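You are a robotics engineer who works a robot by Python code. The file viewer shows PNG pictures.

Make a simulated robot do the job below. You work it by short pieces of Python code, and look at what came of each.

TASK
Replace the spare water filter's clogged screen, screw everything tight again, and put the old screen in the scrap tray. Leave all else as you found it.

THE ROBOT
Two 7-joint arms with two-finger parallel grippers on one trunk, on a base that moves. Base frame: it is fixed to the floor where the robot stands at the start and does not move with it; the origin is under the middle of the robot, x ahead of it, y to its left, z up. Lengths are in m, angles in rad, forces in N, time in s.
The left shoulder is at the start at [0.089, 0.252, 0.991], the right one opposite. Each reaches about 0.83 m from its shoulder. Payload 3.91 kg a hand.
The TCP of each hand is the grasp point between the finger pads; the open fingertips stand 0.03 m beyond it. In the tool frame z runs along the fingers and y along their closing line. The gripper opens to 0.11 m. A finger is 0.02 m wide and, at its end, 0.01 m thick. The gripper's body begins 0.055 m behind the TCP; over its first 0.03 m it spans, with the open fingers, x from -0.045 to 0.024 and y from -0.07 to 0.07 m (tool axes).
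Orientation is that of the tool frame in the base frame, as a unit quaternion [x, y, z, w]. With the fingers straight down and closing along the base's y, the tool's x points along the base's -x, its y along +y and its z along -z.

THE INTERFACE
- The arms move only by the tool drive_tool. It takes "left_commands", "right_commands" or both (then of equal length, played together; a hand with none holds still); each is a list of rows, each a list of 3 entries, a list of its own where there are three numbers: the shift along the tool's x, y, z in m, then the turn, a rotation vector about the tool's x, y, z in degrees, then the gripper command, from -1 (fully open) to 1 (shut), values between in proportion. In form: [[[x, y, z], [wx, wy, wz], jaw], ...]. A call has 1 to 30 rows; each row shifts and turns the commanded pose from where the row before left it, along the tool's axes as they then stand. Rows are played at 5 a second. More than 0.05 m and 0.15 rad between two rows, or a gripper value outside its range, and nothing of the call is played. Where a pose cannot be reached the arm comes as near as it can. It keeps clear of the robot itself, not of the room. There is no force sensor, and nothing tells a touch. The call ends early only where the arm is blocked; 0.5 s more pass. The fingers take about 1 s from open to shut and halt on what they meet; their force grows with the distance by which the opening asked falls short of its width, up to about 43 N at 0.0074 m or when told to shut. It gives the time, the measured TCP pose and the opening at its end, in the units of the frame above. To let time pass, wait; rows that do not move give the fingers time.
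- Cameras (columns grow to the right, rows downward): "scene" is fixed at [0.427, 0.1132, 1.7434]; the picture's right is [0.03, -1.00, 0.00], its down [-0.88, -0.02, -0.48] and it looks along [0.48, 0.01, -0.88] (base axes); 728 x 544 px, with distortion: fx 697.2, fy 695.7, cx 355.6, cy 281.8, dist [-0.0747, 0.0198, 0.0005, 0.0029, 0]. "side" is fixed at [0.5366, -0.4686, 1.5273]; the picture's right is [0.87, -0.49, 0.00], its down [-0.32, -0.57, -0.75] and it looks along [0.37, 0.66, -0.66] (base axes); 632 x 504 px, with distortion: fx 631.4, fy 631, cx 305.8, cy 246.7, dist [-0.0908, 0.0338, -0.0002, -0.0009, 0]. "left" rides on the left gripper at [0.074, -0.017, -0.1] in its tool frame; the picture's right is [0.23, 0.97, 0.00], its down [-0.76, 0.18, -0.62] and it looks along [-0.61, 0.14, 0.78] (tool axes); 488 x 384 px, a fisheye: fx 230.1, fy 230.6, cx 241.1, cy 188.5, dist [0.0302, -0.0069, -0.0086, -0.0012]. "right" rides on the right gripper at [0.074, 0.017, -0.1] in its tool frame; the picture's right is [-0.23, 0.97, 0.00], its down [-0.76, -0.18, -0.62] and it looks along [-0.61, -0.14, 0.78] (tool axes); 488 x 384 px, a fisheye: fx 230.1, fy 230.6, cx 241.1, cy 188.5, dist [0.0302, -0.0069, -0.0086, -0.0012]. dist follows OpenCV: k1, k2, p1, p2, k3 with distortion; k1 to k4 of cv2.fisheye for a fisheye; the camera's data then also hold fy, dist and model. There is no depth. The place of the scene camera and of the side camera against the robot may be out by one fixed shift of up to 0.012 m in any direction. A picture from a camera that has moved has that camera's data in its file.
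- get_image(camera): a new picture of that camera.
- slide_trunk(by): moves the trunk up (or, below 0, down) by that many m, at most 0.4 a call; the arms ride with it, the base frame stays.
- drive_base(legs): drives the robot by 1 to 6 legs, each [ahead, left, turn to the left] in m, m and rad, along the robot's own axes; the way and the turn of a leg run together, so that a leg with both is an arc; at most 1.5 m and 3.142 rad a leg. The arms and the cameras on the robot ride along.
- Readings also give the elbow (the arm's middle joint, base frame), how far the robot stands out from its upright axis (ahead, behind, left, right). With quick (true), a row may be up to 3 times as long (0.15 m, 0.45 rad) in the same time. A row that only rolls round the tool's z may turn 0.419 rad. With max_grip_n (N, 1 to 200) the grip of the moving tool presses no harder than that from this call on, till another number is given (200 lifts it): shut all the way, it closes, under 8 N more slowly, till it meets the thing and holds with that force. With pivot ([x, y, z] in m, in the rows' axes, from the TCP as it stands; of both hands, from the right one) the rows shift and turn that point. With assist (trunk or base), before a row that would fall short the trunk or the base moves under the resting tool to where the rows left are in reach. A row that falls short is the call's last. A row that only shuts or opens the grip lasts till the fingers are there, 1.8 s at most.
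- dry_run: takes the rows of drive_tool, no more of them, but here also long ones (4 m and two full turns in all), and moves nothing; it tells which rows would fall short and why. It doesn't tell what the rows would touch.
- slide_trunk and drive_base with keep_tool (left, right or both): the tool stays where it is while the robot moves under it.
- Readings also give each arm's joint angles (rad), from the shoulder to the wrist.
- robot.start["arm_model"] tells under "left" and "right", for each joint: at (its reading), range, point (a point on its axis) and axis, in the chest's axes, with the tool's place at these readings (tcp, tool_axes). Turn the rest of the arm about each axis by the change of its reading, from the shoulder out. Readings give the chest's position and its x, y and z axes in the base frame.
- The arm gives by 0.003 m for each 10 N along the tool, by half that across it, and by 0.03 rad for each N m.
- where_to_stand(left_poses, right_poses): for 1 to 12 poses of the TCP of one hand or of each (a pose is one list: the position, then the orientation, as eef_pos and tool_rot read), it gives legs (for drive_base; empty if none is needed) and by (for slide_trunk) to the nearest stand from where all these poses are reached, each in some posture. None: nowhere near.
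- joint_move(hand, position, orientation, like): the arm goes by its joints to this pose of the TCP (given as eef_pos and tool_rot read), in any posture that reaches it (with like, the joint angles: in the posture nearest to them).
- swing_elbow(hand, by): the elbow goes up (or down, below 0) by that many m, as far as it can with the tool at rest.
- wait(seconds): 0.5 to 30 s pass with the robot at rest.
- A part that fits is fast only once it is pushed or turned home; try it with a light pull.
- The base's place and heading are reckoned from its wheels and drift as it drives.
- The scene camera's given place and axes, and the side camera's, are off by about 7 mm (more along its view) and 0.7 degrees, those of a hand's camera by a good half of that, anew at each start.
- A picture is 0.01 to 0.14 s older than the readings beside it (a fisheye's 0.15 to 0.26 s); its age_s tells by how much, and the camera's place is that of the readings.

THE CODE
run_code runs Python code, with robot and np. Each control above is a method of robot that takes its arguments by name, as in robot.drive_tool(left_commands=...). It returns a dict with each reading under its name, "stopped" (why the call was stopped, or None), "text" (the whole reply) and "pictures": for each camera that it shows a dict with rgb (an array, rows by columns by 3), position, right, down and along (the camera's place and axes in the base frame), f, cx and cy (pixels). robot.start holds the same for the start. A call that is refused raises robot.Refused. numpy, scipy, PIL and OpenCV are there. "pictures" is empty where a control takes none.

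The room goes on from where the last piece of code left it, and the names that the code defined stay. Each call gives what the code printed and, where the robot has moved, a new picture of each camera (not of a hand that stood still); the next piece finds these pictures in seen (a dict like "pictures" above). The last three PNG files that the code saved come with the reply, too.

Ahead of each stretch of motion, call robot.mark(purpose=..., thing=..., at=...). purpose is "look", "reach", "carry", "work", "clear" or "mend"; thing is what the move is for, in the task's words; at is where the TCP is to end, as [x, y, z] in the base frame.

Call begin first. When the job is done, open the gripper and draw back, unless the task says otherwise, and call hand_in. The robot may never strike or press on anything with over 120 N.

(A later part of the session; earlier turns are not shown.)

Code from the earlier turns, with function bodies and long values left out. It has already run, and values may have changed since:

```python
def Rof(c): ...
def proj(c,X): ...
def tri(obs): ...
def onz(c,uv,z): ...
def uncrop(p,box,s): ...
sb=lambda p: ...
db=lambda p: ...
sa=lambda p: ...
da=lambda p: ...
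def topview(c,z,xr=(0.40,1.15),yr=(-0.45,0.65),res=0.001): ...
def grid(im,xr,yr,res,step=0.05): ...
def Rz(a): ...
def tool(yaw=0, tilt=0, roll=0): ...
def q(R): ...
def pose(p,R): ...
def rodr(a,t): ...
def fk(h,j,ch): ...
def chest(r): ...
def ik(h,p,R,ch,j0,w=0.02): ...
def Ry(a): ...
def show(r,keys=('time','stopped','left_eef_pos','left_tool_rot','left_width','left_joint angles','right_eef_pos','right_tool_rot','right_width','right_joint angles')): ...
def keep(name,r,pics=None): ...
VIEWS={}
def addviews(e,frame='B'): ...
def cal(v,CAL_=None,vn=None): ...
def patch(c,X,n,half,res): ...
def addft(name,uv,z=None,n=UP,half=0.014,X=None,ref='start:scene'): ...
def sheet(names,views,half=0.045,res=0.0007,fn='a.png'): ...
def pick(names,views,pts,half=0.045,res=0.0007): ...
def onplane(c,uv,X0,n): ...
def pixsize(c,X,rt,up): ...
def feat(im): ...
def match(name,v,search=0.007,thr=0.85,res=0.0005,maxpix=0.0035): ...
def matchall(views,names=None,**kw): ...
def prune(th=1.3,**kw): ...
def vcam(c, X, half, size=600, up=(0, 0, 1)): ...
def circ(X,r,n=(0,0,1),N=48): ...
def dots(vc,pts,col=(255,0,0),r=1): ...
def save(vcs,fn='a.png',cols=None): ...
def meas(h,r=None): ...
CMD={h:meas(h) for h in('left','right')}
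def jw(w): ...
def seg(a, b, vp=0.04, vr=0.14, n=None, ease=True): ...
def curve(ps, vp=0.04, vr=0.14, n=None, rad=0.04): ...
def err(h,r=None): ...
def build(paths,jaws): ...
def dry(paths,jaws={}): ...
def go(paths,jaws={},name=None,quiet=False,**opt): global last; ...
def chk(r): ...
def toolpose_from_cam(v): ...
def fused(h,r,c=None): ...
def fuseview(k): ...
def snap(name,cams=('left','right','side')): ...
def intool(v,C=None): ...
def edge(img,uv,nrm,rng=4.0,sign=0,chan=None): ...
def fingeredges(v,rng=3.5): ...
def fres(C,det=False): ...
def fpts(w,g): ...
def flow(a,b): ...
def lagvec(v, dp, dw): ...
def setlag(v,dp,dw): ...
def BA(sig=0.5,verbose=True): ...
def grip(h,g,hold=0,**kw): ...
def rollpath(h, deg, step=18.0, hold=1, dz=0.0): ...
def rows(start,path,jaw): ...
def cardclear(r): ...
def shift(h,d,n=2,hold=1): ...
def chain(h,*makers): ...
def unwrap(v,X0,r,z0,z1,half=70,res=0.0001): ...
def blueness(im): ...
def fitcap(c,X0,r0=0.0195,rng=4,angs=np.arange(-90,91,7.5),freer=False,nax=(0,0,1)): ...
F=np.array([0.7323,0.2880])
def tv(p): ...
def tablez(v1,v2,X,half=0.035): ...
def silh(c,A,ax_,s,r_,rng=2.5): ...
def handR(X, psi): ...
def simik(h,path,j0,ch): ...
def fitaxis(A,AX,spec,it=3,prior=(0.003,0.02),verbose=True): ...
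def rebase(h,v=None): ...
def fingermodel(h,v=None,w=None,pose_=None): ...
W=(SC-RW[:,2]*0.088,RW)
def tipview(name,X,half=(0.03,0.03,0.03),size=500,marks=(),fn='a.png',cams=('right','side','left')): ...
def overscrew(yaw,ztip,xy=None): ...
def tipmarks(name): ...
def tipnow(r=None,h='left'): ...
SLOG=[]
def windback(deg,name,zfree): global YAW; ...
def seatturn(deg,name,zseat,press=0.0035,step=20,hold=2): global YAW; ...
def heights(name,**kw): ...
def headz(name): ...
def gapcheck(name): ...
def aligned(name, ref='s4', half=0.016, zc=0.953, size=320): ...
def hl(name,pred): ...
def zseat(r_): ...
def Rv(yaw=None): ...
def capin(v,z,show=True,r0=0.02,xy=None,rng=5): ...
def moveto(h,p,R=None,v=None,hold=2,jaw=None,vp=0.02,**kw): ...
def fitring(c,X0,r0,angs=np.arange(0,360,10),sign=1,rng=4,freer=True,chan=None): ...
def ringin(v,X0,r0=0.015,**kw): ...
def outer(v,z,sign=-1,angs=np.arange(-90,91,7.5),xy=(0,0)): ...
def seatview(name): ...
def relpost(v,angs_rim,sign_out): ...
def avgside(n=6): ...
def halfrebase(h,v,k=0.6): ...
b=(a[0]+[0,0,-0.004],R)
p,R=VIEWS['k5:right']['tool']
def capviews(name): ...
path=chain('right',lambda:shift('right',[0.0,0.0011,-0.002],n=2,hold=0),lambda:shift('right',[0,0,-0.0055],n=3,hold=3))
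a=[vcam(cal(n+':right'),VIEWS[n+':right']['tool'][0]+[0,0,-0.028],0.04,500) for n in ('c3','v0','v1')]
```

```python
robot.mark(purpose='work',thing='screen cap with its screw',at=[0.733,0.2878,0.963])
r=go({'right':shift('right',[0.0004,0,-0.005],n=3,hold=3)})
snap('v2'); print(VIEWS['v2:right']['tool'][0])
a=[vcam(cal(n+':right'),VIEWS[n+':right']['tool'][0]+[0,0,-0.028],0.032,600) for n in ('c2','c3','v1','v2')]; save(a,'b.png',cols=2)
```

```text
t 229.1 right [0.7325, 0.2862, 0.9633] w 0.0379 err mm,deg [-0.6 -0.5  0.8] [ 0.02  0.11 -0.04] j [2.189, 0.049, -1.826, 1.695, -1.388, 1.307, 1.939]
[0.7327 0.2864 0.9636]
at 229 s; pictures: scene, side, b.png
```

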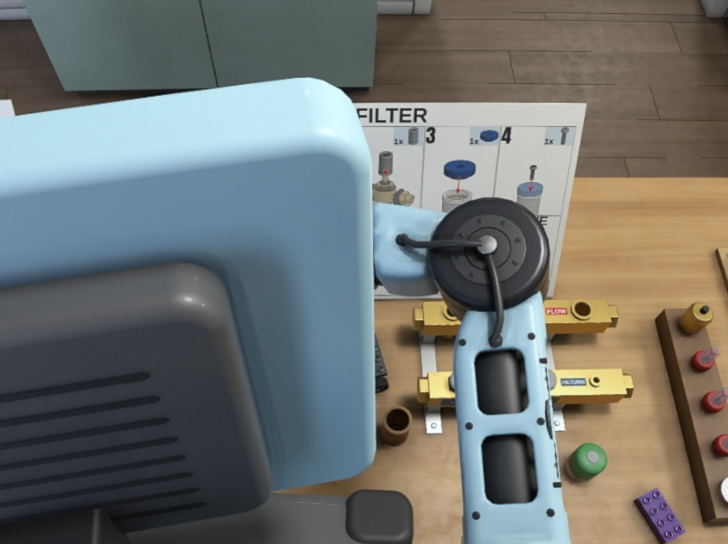

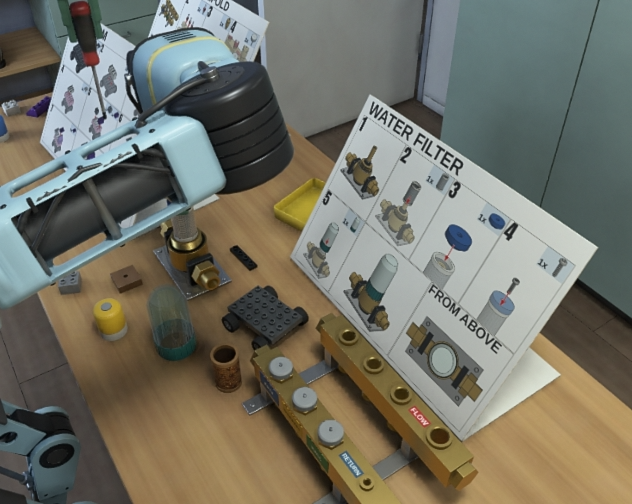

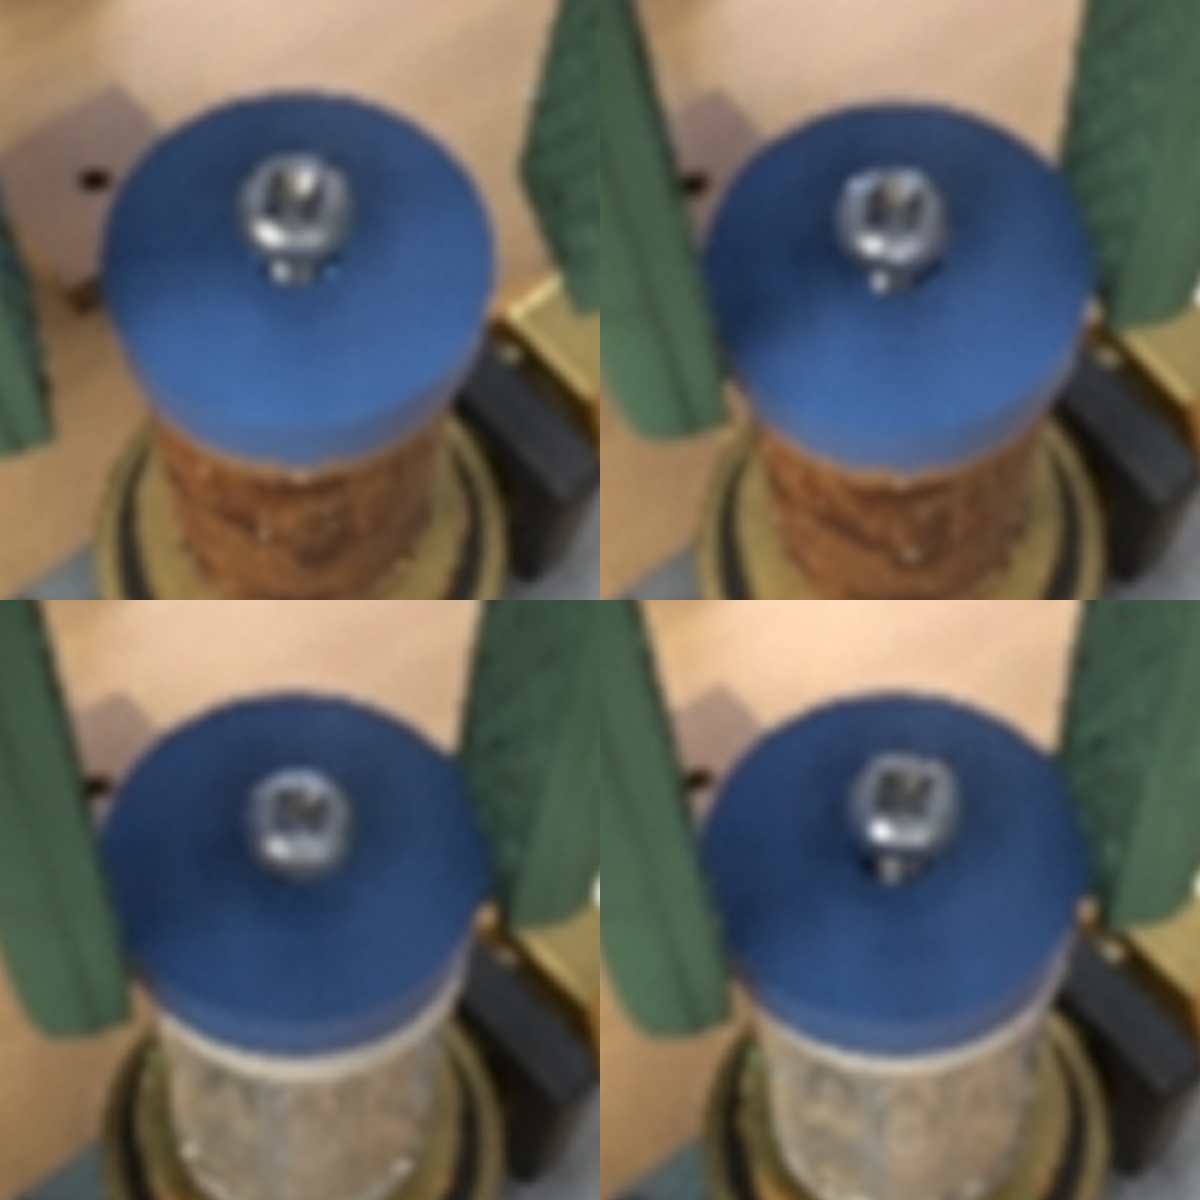

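```python
X=[*F,0.88]
vs=[vcam(cal(n+':right'),X,0.075,600) for n in ('c2','c3','v2')]
for v in vs:
    dots(v,circ([*F,0.9445],0.02),(255,255,0)); dots(v,circ([*F,0.8735],0.0187),(0,255,0)); dots(v,circ([*F,0.9355],0.02),(255,0,0))
save(vs,'a.png')
vs=[vcam(cal(n+':side'),[*F,0.92],0.05,600) for n in ('c2','c3','v2') if n+':side' in VIEWS]
save(vs,'b.png')
```

```text
at 229 s; pictures: a.png, b.png
```

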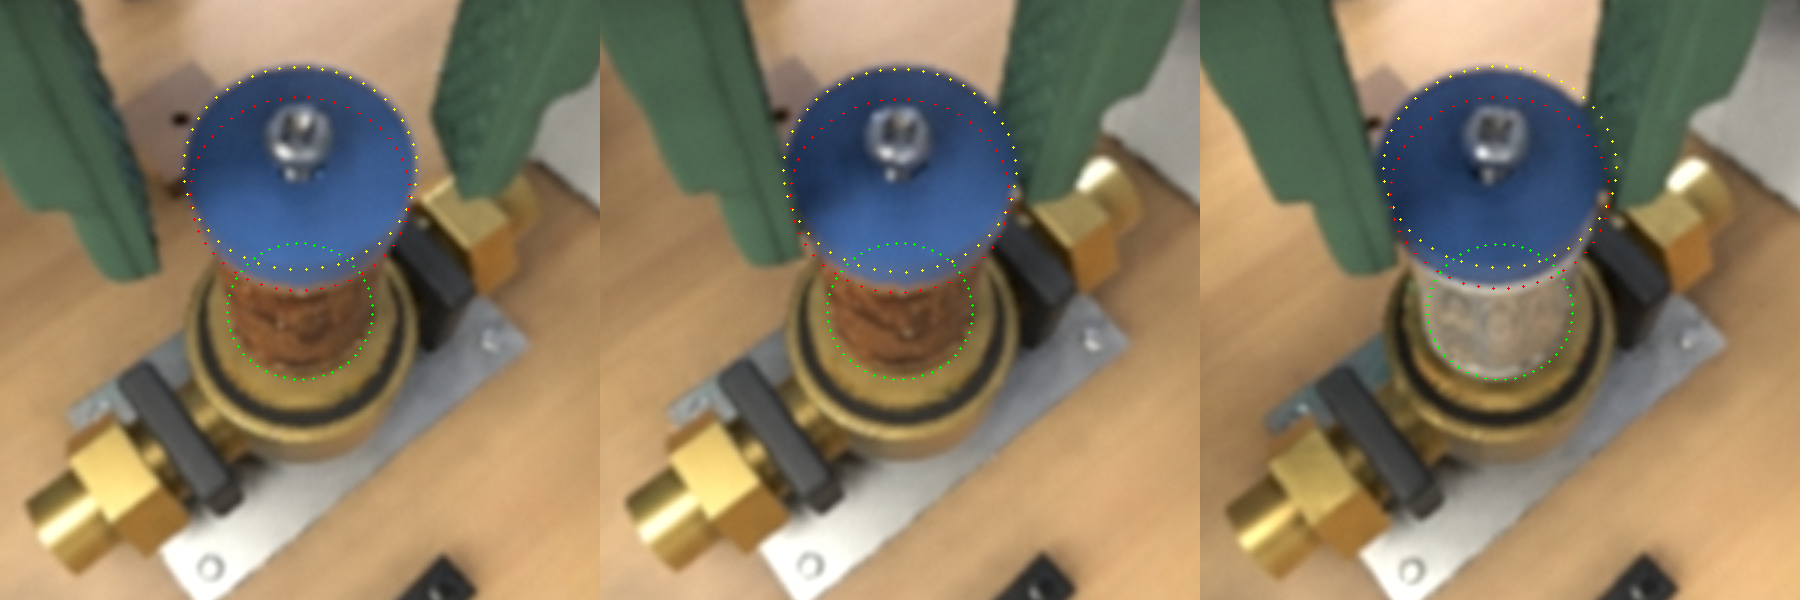

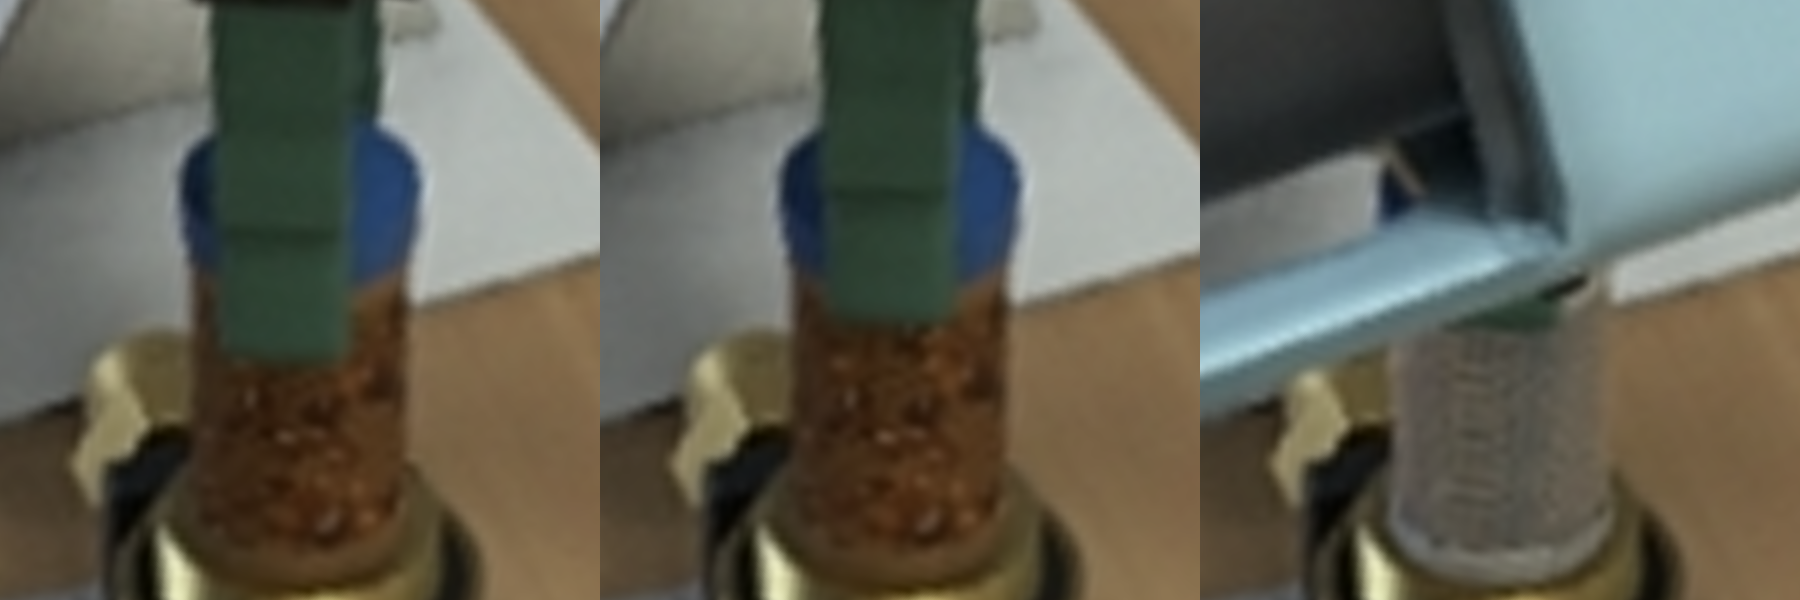

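```python
r=go({'right':shift('right',[0.0,0.0015,-0.0005],n=2,hold=3)})
snap('v3'); print(VIEWS['v3:right']['tool'][0])
X=[*F,0.88]
vs=[vcam(cal(n+':right'),X,0.075,600) for n in ('c3','v2','v3')]
for v in vs:
    dots(v,circ([*F,0.9445],0.02),(255,255,0)); dots(v,circ([*F,0.8735],0.0187),(0,255,0)); dots(v,circ([*F,0.9355],0.02),(255,0,0))
save(vs,'a.png')
a=[vcam(cal(n+':right'),VIEWS[n+':right']['tool'][0]+[0,0,-0.028],0.032,600) for n in ('c3','v2','v3')]; save(a,'b.png')
for n in ('c2','c3','v2','v3'): capin(n+':right',0.9445)
```

```text
t 230.2 right [0.734, 0.287, 0.9654] w 0.0379 err mm,deg [ 0.9 -1.2  3.4] [-0.09  0.13 -0.04] j [2.189, 0.045, -1.826, 1.689, -1.386, 1.309, 1.939]
[0.734  0.287  0.9651]
c2:right cap [0.7323 0.2882 0.9445] r 0.01956 fit 0.08 in tool [-0.1  0.1 18.1]
c3:right cap [0.7324 0.2884 0.9445] r 0.01993 fit 0.14 in tool [ 0.1  0.1 20.3]
v2:right cap [0.7319 0.2862 0.9445] r 0.01953 fit 0.11 in tool [-0.7  0.4 19.1]
v3:right cap [0.7324 0.2874 0.9445] r 0.01979 fit 0.13 in tool [-1.6  0.1 20.6]
at 230 s; pictures: scene, side, a.png, b.png
```

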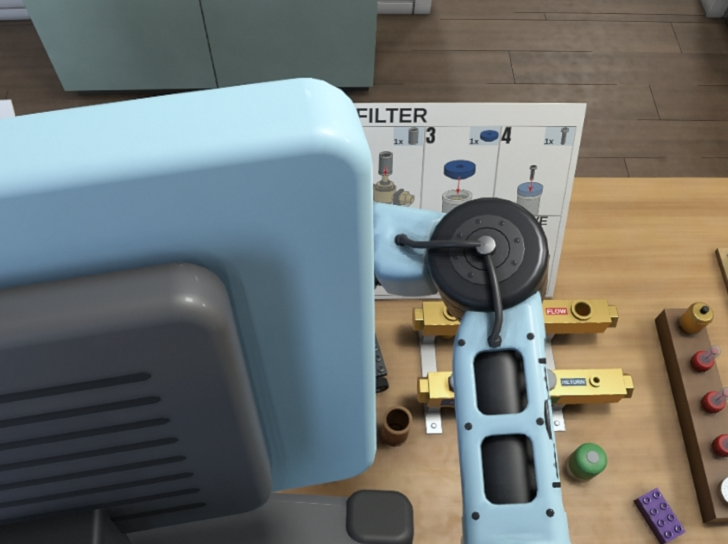

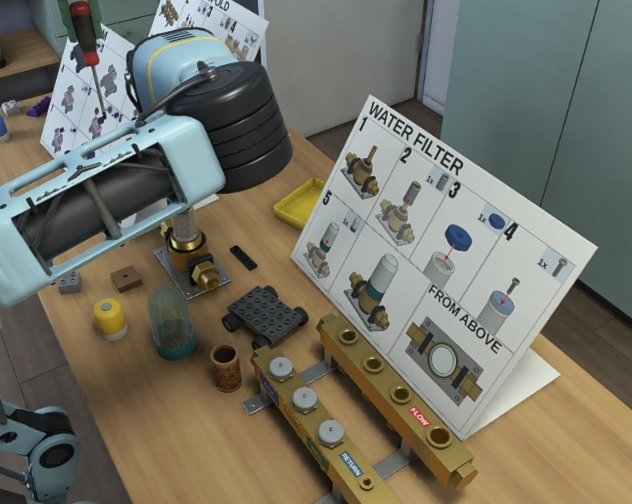

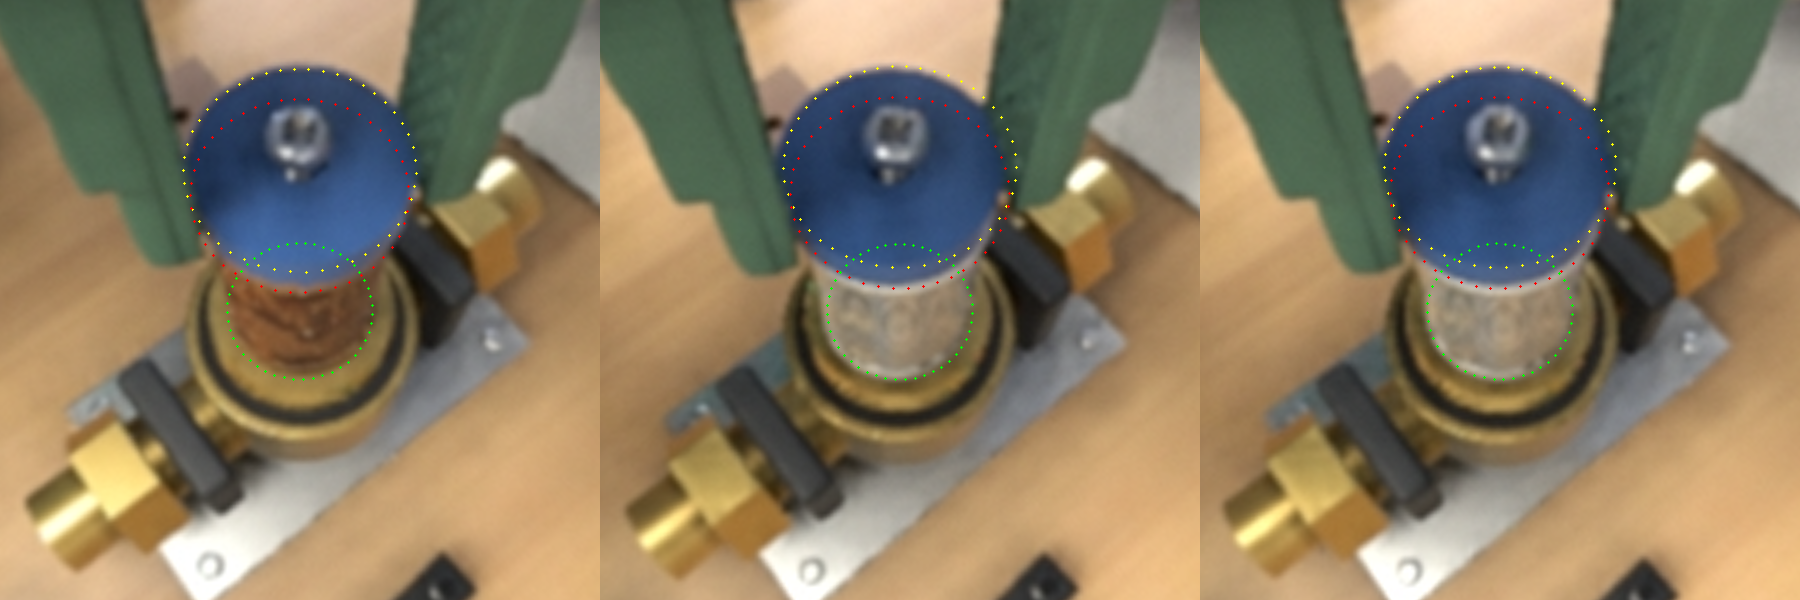

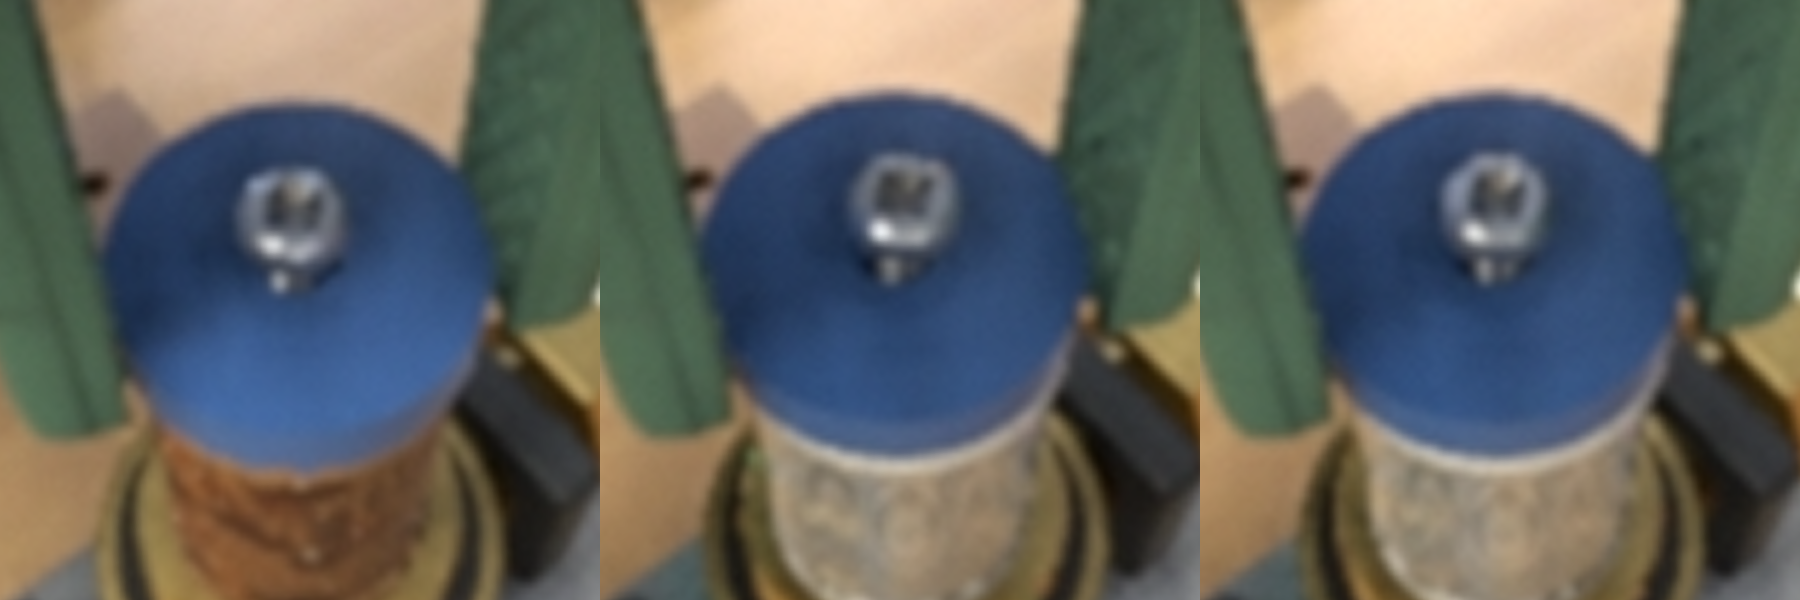

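```python
robot.mark(purpose='clear',thing='screen cap',at=[0.7645,0.2189,0.9917])
p0,R0=CMD['right']
a=(p0+[0,0,0.002],R0)
path=[a,a,a,a]+curve([a,(np.array([*F,1.0]),Rv()),(np.array([0.748,0.258,1.015]),tool(118,30,-20)),W],vp=0.025,vr=0.13,rad=0.02)
path+= [path[-1]]*3
print(len(path), W)
print(dry({'right':path}))
```

```text
20 (array([0.7645, 0.2189, 0.9917]), array([[ 0.2113, -0.9063, -0.366 ],
       [-0.4532, -0.4226,  0.7849],
       [-0.866 ,  0.    , -0.5   ]]))
20 rows: every row is in reach
{'stopped': None, 'text': 'every row is in reach', 'every row is in reach': '', 'pictures': {}}
at 230 s; pictures: scene, side
```

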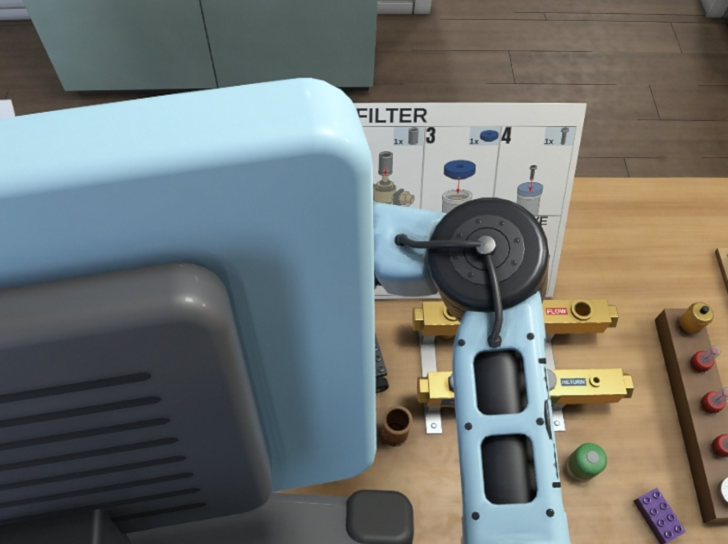

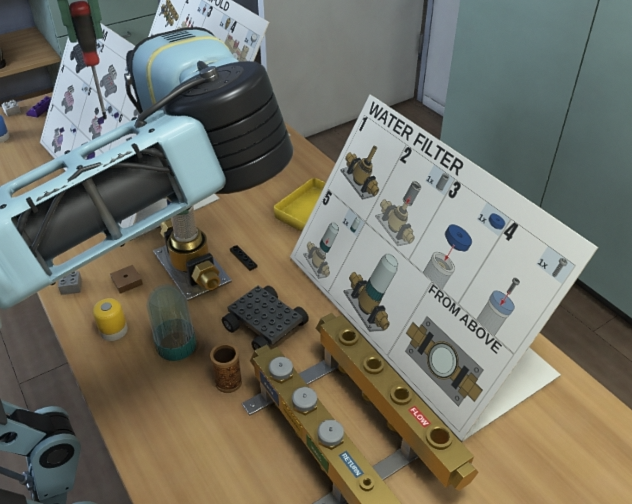

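```python
print(VIEWS['u8:right']['r']['right_width'],VIEWS['u8:right']['r']['right_joint angles'])
r=go({'right':path},{'right':jw(0.056)})
snap('v4'); print(VIEWS['v4:right']['tool'][0],VIEWS['u8:right']['tool'][0])
vs=[vcam(cal(n+':right'),[*F,0.94],0.035,600) for n in ('u8','v4')]+[vcam(cal(n+':side'),[*F,0.93],0.045,600) for n in ('u8','v4')]
save(vs,'a.png',cols=2)
print('hl',hl('v4',-2.4), hl('u8',-2.4))
```

```text
0.0561 [2.035, 0.569, -1.888, 1.688, -0.435, 0.855, 1.637]
t 234.3 right [0.7656, 0.2182, 0.9918] w 0.0559 err mm,deg [ 1.09 -0.73  0.1 ] [ 0.17 -0.12  0.09] j [1.765, 0.604, -1.497, 1.7, -0.801, 0.998, 1.901]
[0.7655 0.2184 0.9918] [0.7666 0.2193 0.9924]
hl -2.3 -2.08
at 234 s; pictures: scene, right, side, a.png
```

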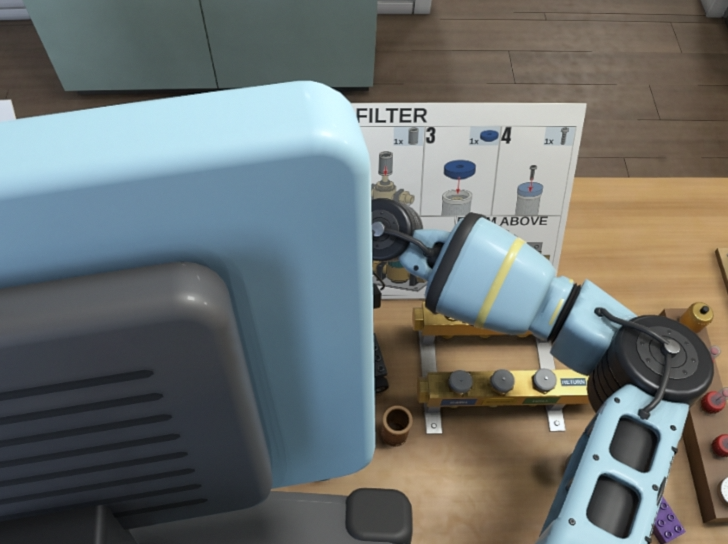

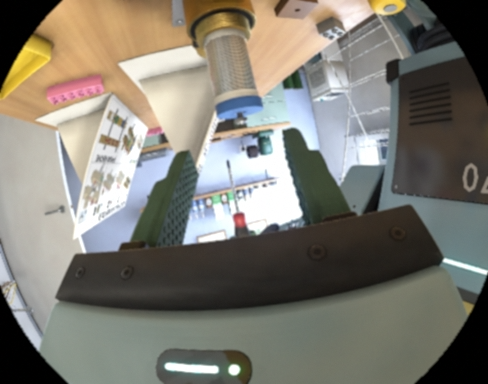

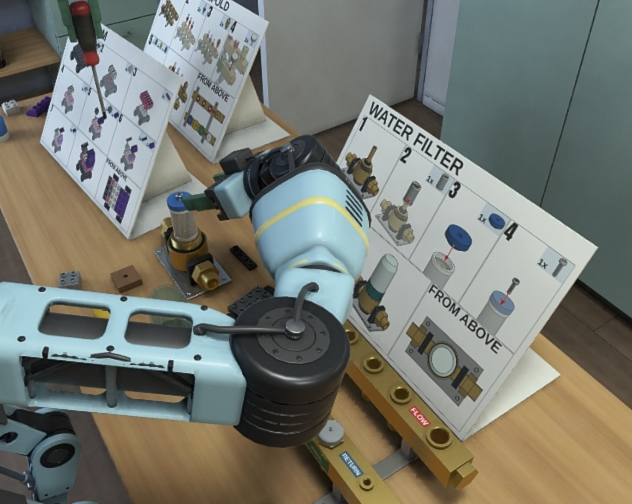

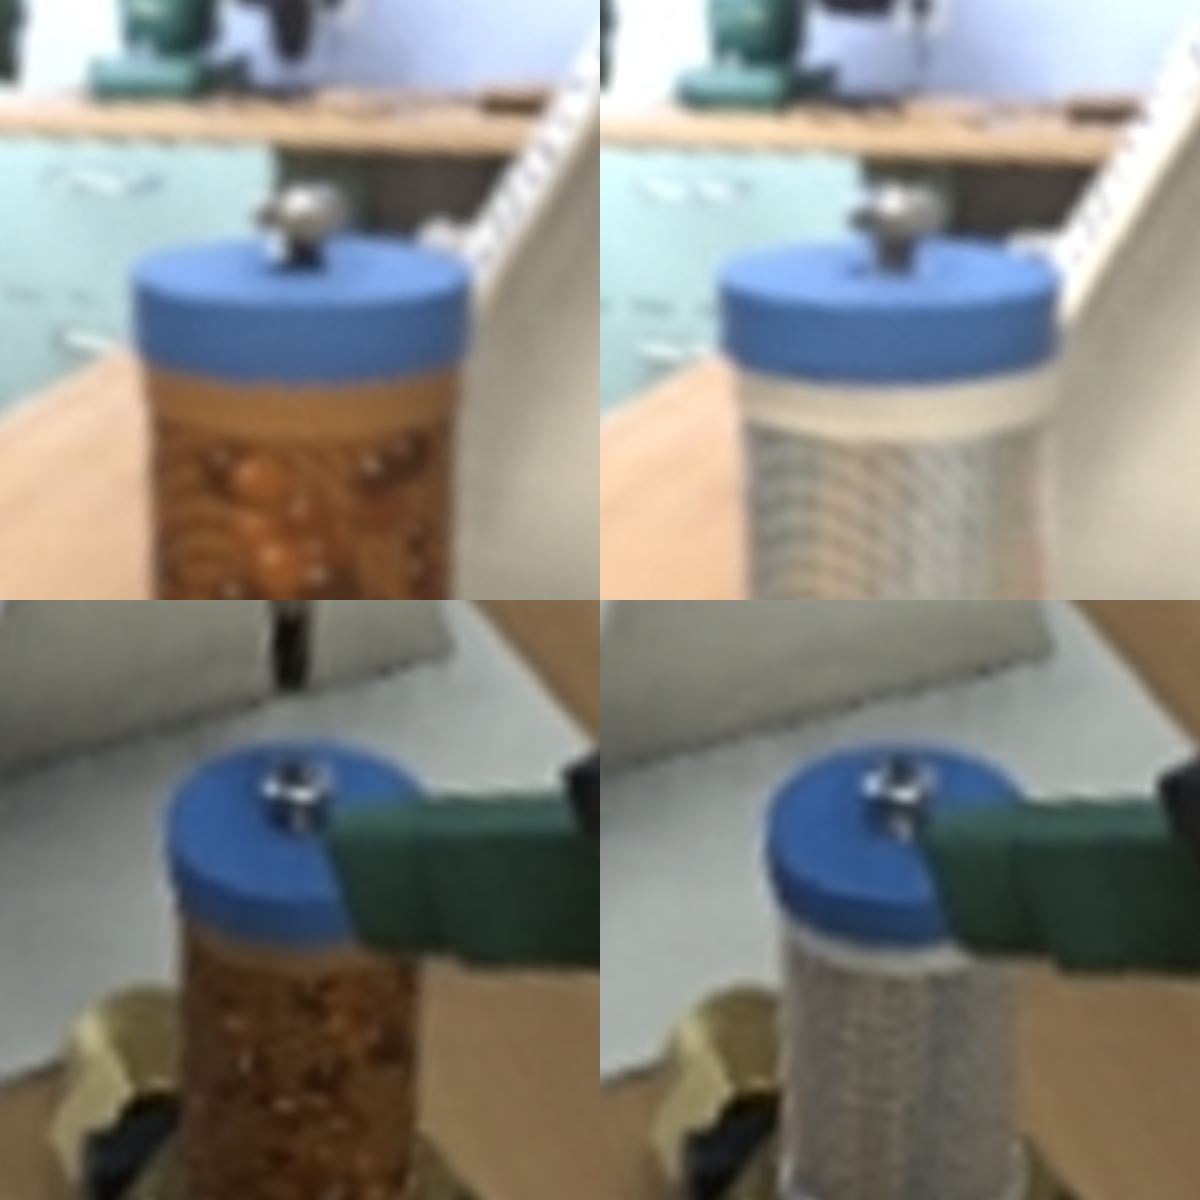

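```python
T=overscrew(80,0.9575)
robot.mark(purpose='carry',thing='screwdriver',at=T[0].round(4).tolist())
path=curve([CMD['left'],(np.array([0.715,0.34,1.155]),tool(80)),overscrew(80,0.972),T],vp=0.03,rad=0.02); path+=[path[-1]]*3
dry({'left':path}); r=go({'left':path}); print(cardclear(r))
snap('w0'); t=tipnow(); print('tip',t.round(4))
tipview('w0',[*F,0.953],half=(0.02,0.03,0.03),size=600,marks=[(np.array([t]),(255,0,0)),(np.array([[*F,0.9527]]),(0,255,0))])
```

```text
13 rows: every row is in reach
t 237.0 left [0.7334, 0.2899, 1.1331] w 0.0287 err mm,deg [0.94 1.01 0.6 ] [ 0.01  0.16 -0.71] j [2.571, 0.419, -1.752, 1.878, 2.098, -1.487, 2.777]
([0.294, 0.291, 0.288, 0.285, 0.282, 0.287, 0.301], array([0.6528, 0.5886, 1.3332]))
tip [0.7328 0.2896 0.9577]
at 237 s; pictures: scene, left, side, a.png
```

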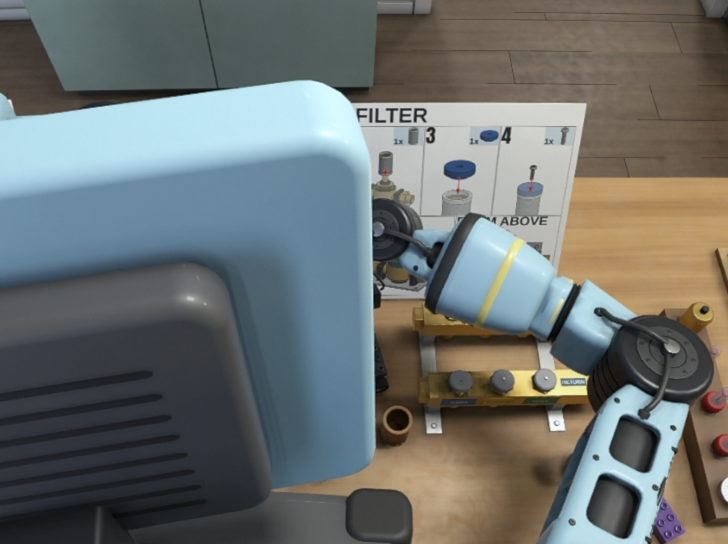

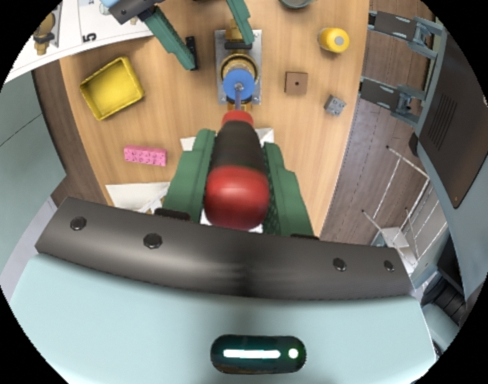

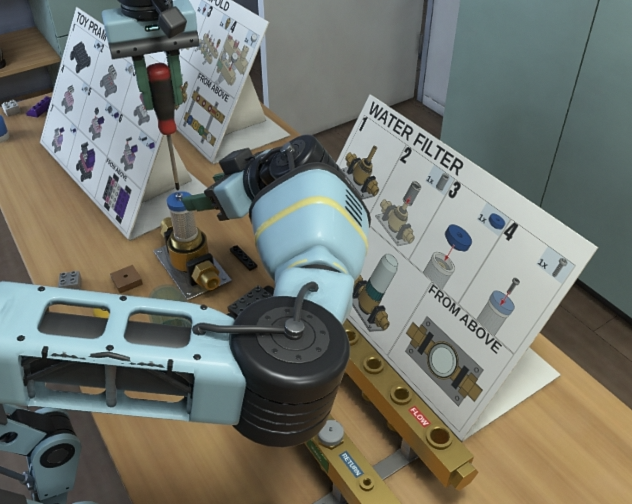

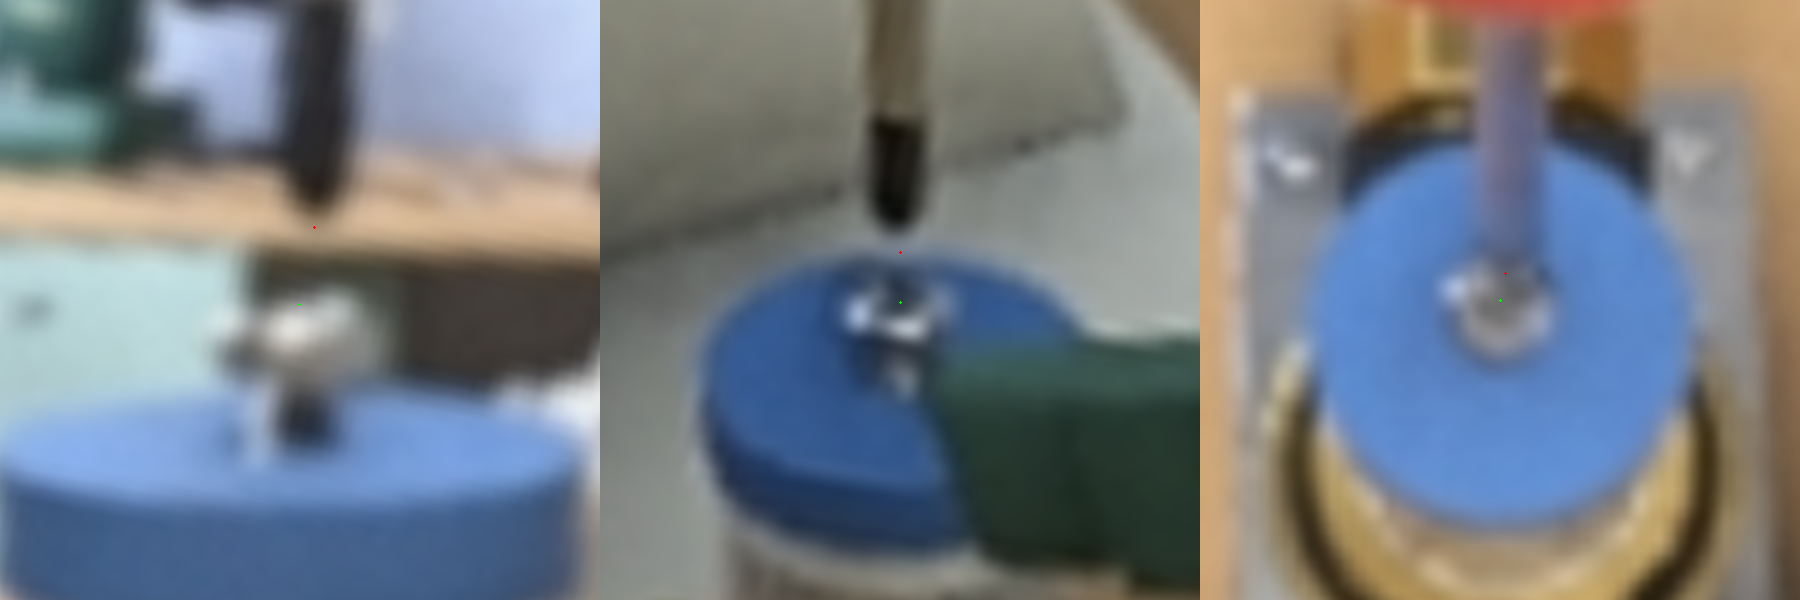

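```python
robot.mark(purpose='work',thing='screen cap screw',at=[0.7325,0.2889,1.121])
print(SLOG[-10:])
h=seatturn(-282,'w1',zseat(5),press=0.004,step=18)
print('hl',hl('w1',-3.0))
vs=[aligned(n) for n in ('u8','v4','w1')]; save(vs,'a.png')
```

```text
[('u1b', 27.3), ('u2b', 26.67), ('u3b', 28.59), ('u4b', 29.06), ('u5b', 30.04), ('u6b', 30.27), ('u7b', 30.46)]
end yaw -202.0 tip [0.7334 0.2874 0.9489] err [ 1.3  -0.01  3.29] [ 0.18  0.32 -0.6 ] bit over cap 28.9 j [2.243, 0.412, -1.407, 1.881, 1.885, -1.751, -2.014]
hl -3.74
at 242 s; pictures: scene, left, side, a.png
```

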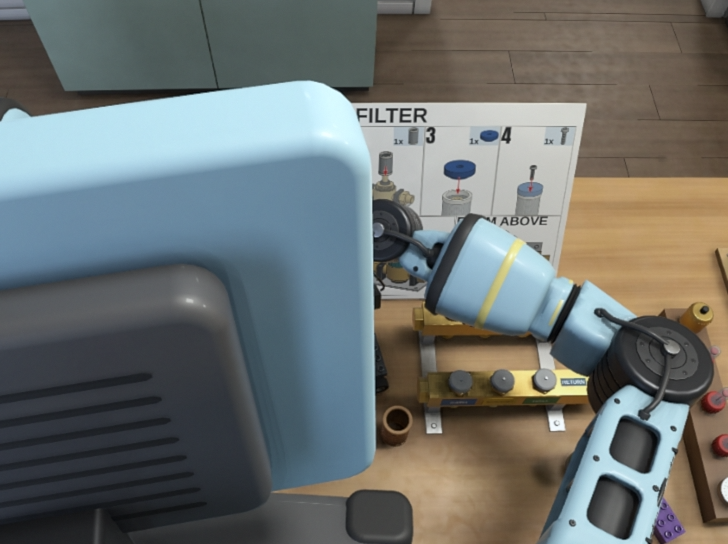

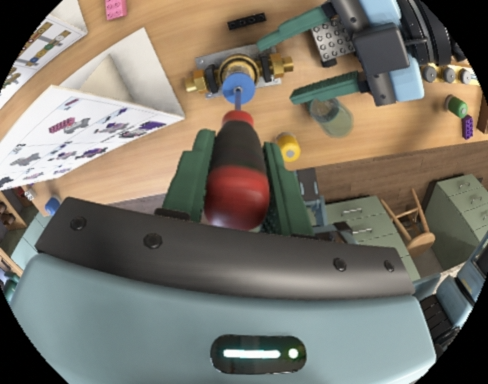

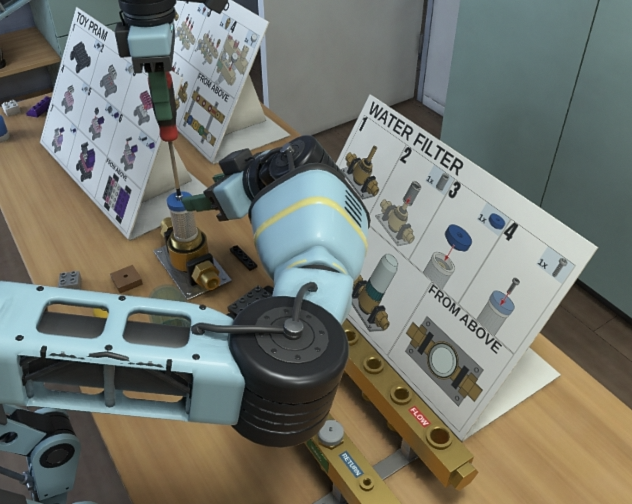

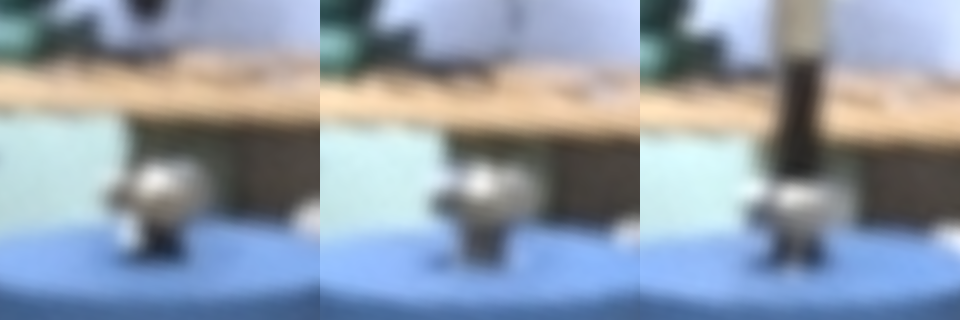

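```python
rise=4.1
for i in (2,3):
    windback(282,f'w{i}a',zseat(rise)+0.0065); print('hl hover',hl(f'w{i}a',-7.5+rise))
    h=seatturn(-282,f'w{i}b',zseat(rise),press=0.004,step=19); rise-=0.75
    print('hl',hl(f'w{i}b',-7.5+rise))
vs=[aligned(n) for n in ('w1','w2a','w2b','w3a','w3b')]; save(vs,'a.png')
```

```text
hover yaw 80.0 tip [0.7327 0.2866 0.9536] j [2.709, 0.377, -1.918, 1.878, 2.201, -1.358, 2.704]
hl hover -3.35
end yaw -202.0 tip [0.7334 0.2875 0.9485] err [ 1.6  -1.15  1.97] [-0.09  0.13 -0.01] bit over cap 28.01 j [2.222, 0.415, -1.381, 1.892, 1.871, -1.765, -1.997]
hl -4.49
hover yaw 80.0 tip [0.7324 0.2881 0.9544] j [2.724, 0.375, -1.927, 1.881, 2.21, -1.353, 2.7]
hl hover -4.11
end yaw -202.0 tip [0.7335 0.2872 0.9472] err [0.74 0.6  2.97] [-0.25 -0.07 -0.26] bit over cap 27.57 j [2.251, 0.417, -1.389, 1.892, 1.885, -1.756, -2.002]
hl -5.41
at 262 s; pictures: scene, side, a.png
```

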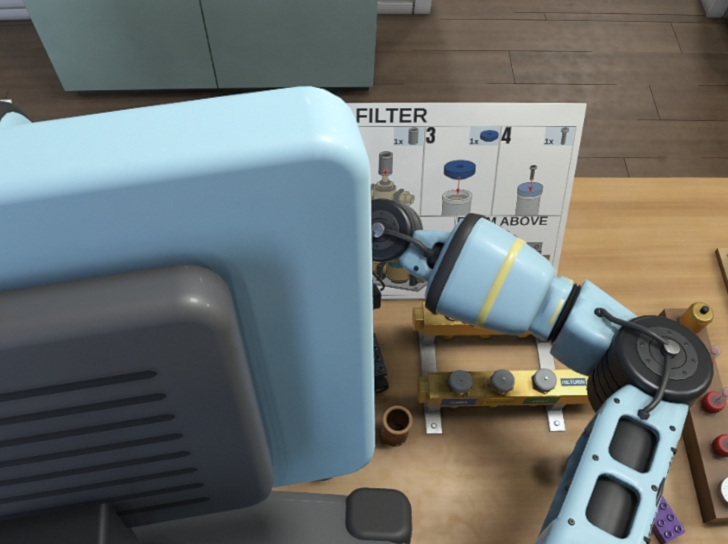

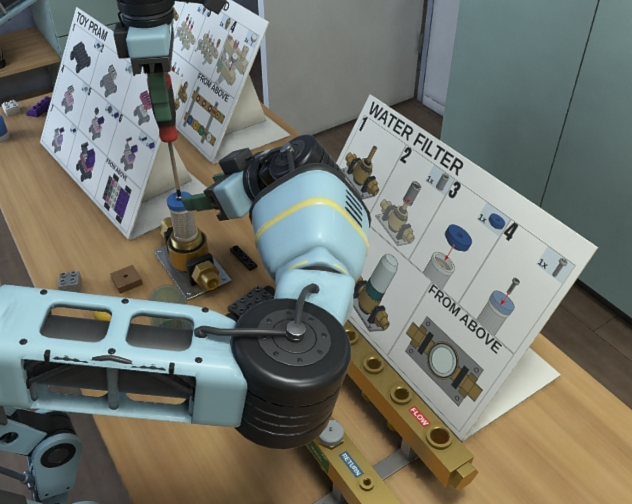

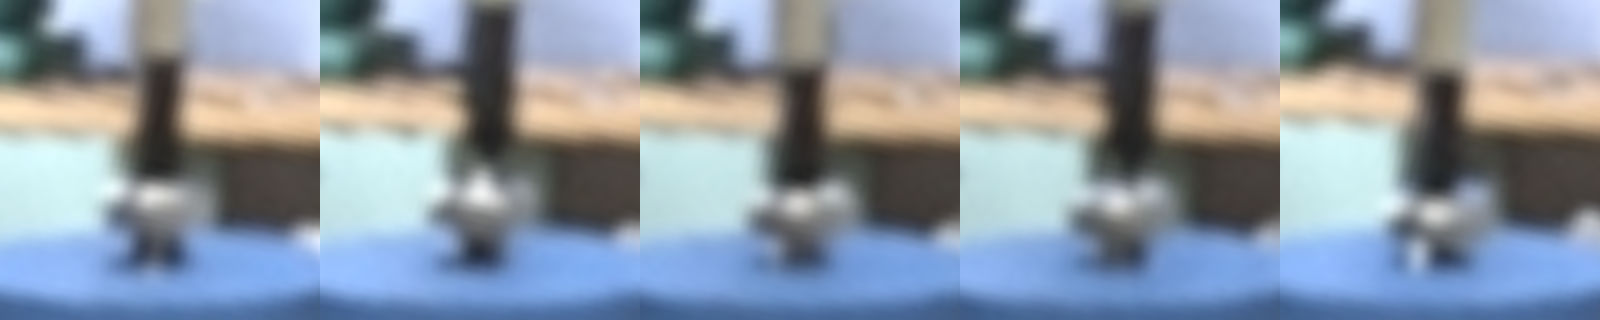

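```python
rise=2.6
for i in (4,5):
    windback(282,f'w{i}a',zseat(rise)+0.0065); print('hl hover',hl(f'w{i}a',-7.5+rise))
    h=seatturn(-282,f'w{i}b',zseat(rise),press=0.004,step=19); rise-=0.75
    print('hl',hl(f'w{i}b',-7.7+rise))
print([k for k in VIEWS if k[0] in 'su'])
vs=[aligned(n) for n in ('w3b','w4b','w5a','w5b','s4')]; save(vs,'a.png')
```

```text
hover yaw 80.0 tip [0.7336 0.2874 0.9524] j [2.719, 0.377, -1.936, 1.887, 2.206, -1.339, 2.704]
hl hover -4.78
end yaw -202.0 tip [0.7326 0.2872 0.9471] err [ 1.34 -0.79  2.78] [-0.22  0.04 -0.37] bit over cap 26.96 j [2.234, 0.419, -1.382, 1.895, 1.876, -1.761, -2.002]
hl -6.18
hover yaw 80.0 tip [0.7317 0.2877 0.9525] j [2.726, 0.374, -1.941, 1.888, 2.211, -1.335, 2.702]
hl hover -5.38
end yaw -202.0 tip [0.7324 0.2873 0.9467] err [-0.22 -0.46  3.97] [-0.29 -0.29 -0.49] bit over cap 26.12 j [2.251, 0.422, -1.396, 1.901, 1.883, -1.745, -2.004]
hl -6.83
['start:scene', 'start:right', 'start:left', 'start:side', 'up:right', 'up:left', 's1:left', 's1:right', 's1:side', 's2:left', 's2:right', 's2:side', 's3_0:left', 's3_0:right', 's3_0:side', 's3_1:left', 's3_1:right', 's3_1:side', 's4:left', 's4:right', 's4:side', 'u1a:left', 'u1a:right', 'u1a:side', 'u1b:left', 'u1b:right', 'u1b:side', 'u2a:left', 'u2a:right', 'u2a:side', 'u2b:left', 'u2b:right', 'u2b:side', 'u3a:left', 'u3a:right', 'u3a:side', 'u3b:left', 'u3b:right', 'u3b:side', 'u4a:left', 'u4a:right', 'u4a:side', 'u4b:left', 'u4b:right', 'u4b:side', 'u5a:left', 'u5a:right', 'u5a:side', 'u5b:left', 'u5b:right', 'u5b:side', 'u6a:left', 'u6a:right', 'u6a:side', 'u6b:left', 'u6b:right', 'u6b:side', 'u6c:left', 'u6c:right', 'u6c:side', 'u7a:left', 'u7a:right', 'u7a:side', 'u7b:left', 'u7b:right', 'u7b:side', 'u8:left', 'u8:right', 'u8:side']
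at 281 s; pictures: scene, side, a.png
```

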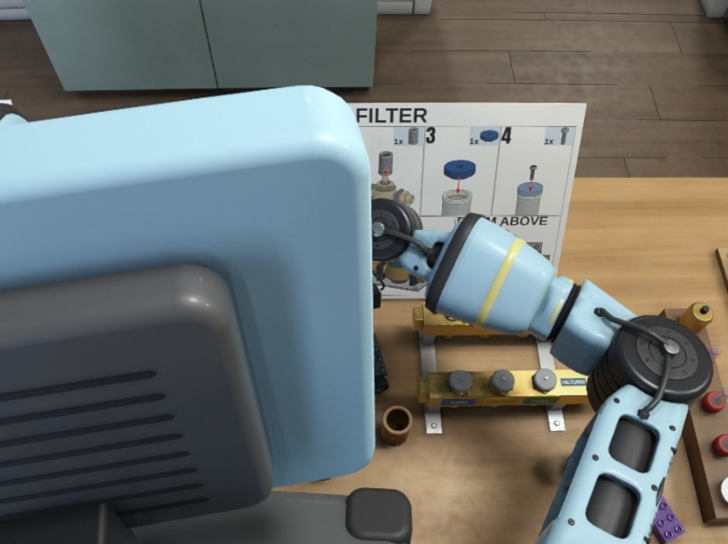

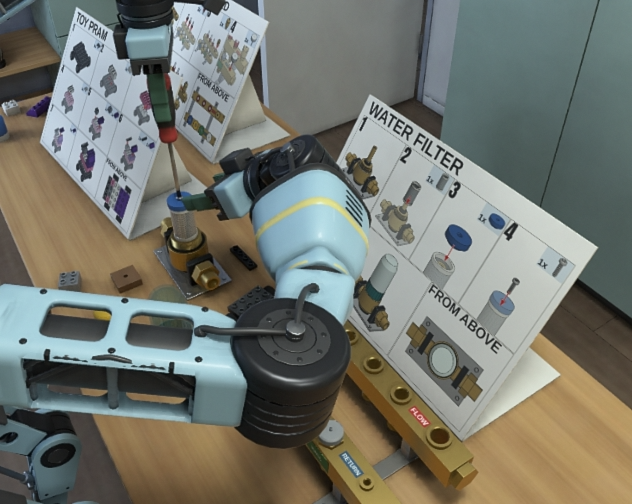

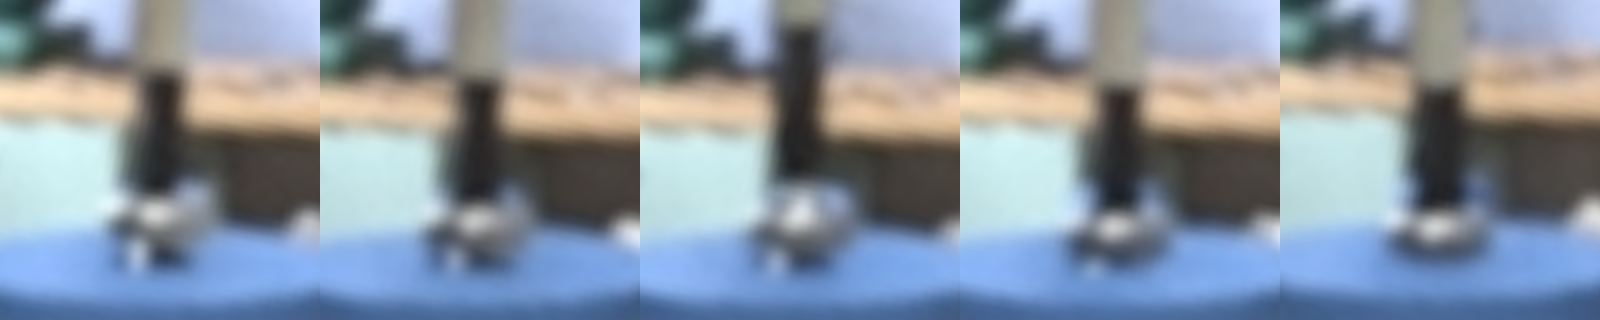

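```python
rise=1.2; i=6
windback(282,f'w{i}a',zseat(rise)+0.0065); print('hl hover',hl(f'w{i}a',-7.5+rise))
h=seatturn(-282,f'w{i}b',zseat(rise),press=0.0042,step=18); rise-=0.75
print('hl',hl(f'w{i}b',-7.7+rise))
vs=[aligned(n,half=0.022,size=440) for n in ('w5b','w6a','w6b','s4')]; save(vs,'a.png')
for n in ('s4','s3_0','s3_1','u1a','u1b'): 
    try: print(n,heights(n),hl(n,-7.5))
    except Exception as e: print(n,e)
```

```text
hover yaw 80.0 tip [0.7326 0.2885 0.9517] j [2.745, 0.372, -1.962, 1.89, 2.227, -1.321, 2.683]
hl hover -6.42
end yaw -202.0 tip [0.7341 0.2884 0.9452] err [1.56 0.89 3.24] [-0.31 -0.41 -0.49] bit over cap 25.32 j [2.236, 0.424, -1.398, 1.906, 1.871, -1.744, -2.002]
hl -7.38
s4 26.36 -6.84
s3_0 26.67 -7.11
s3_1 25.72 -7.18
u1a 31.3 -6.45
u1b 27.06 -6.05
at 291 s; pictures: scene, side, a.png
```

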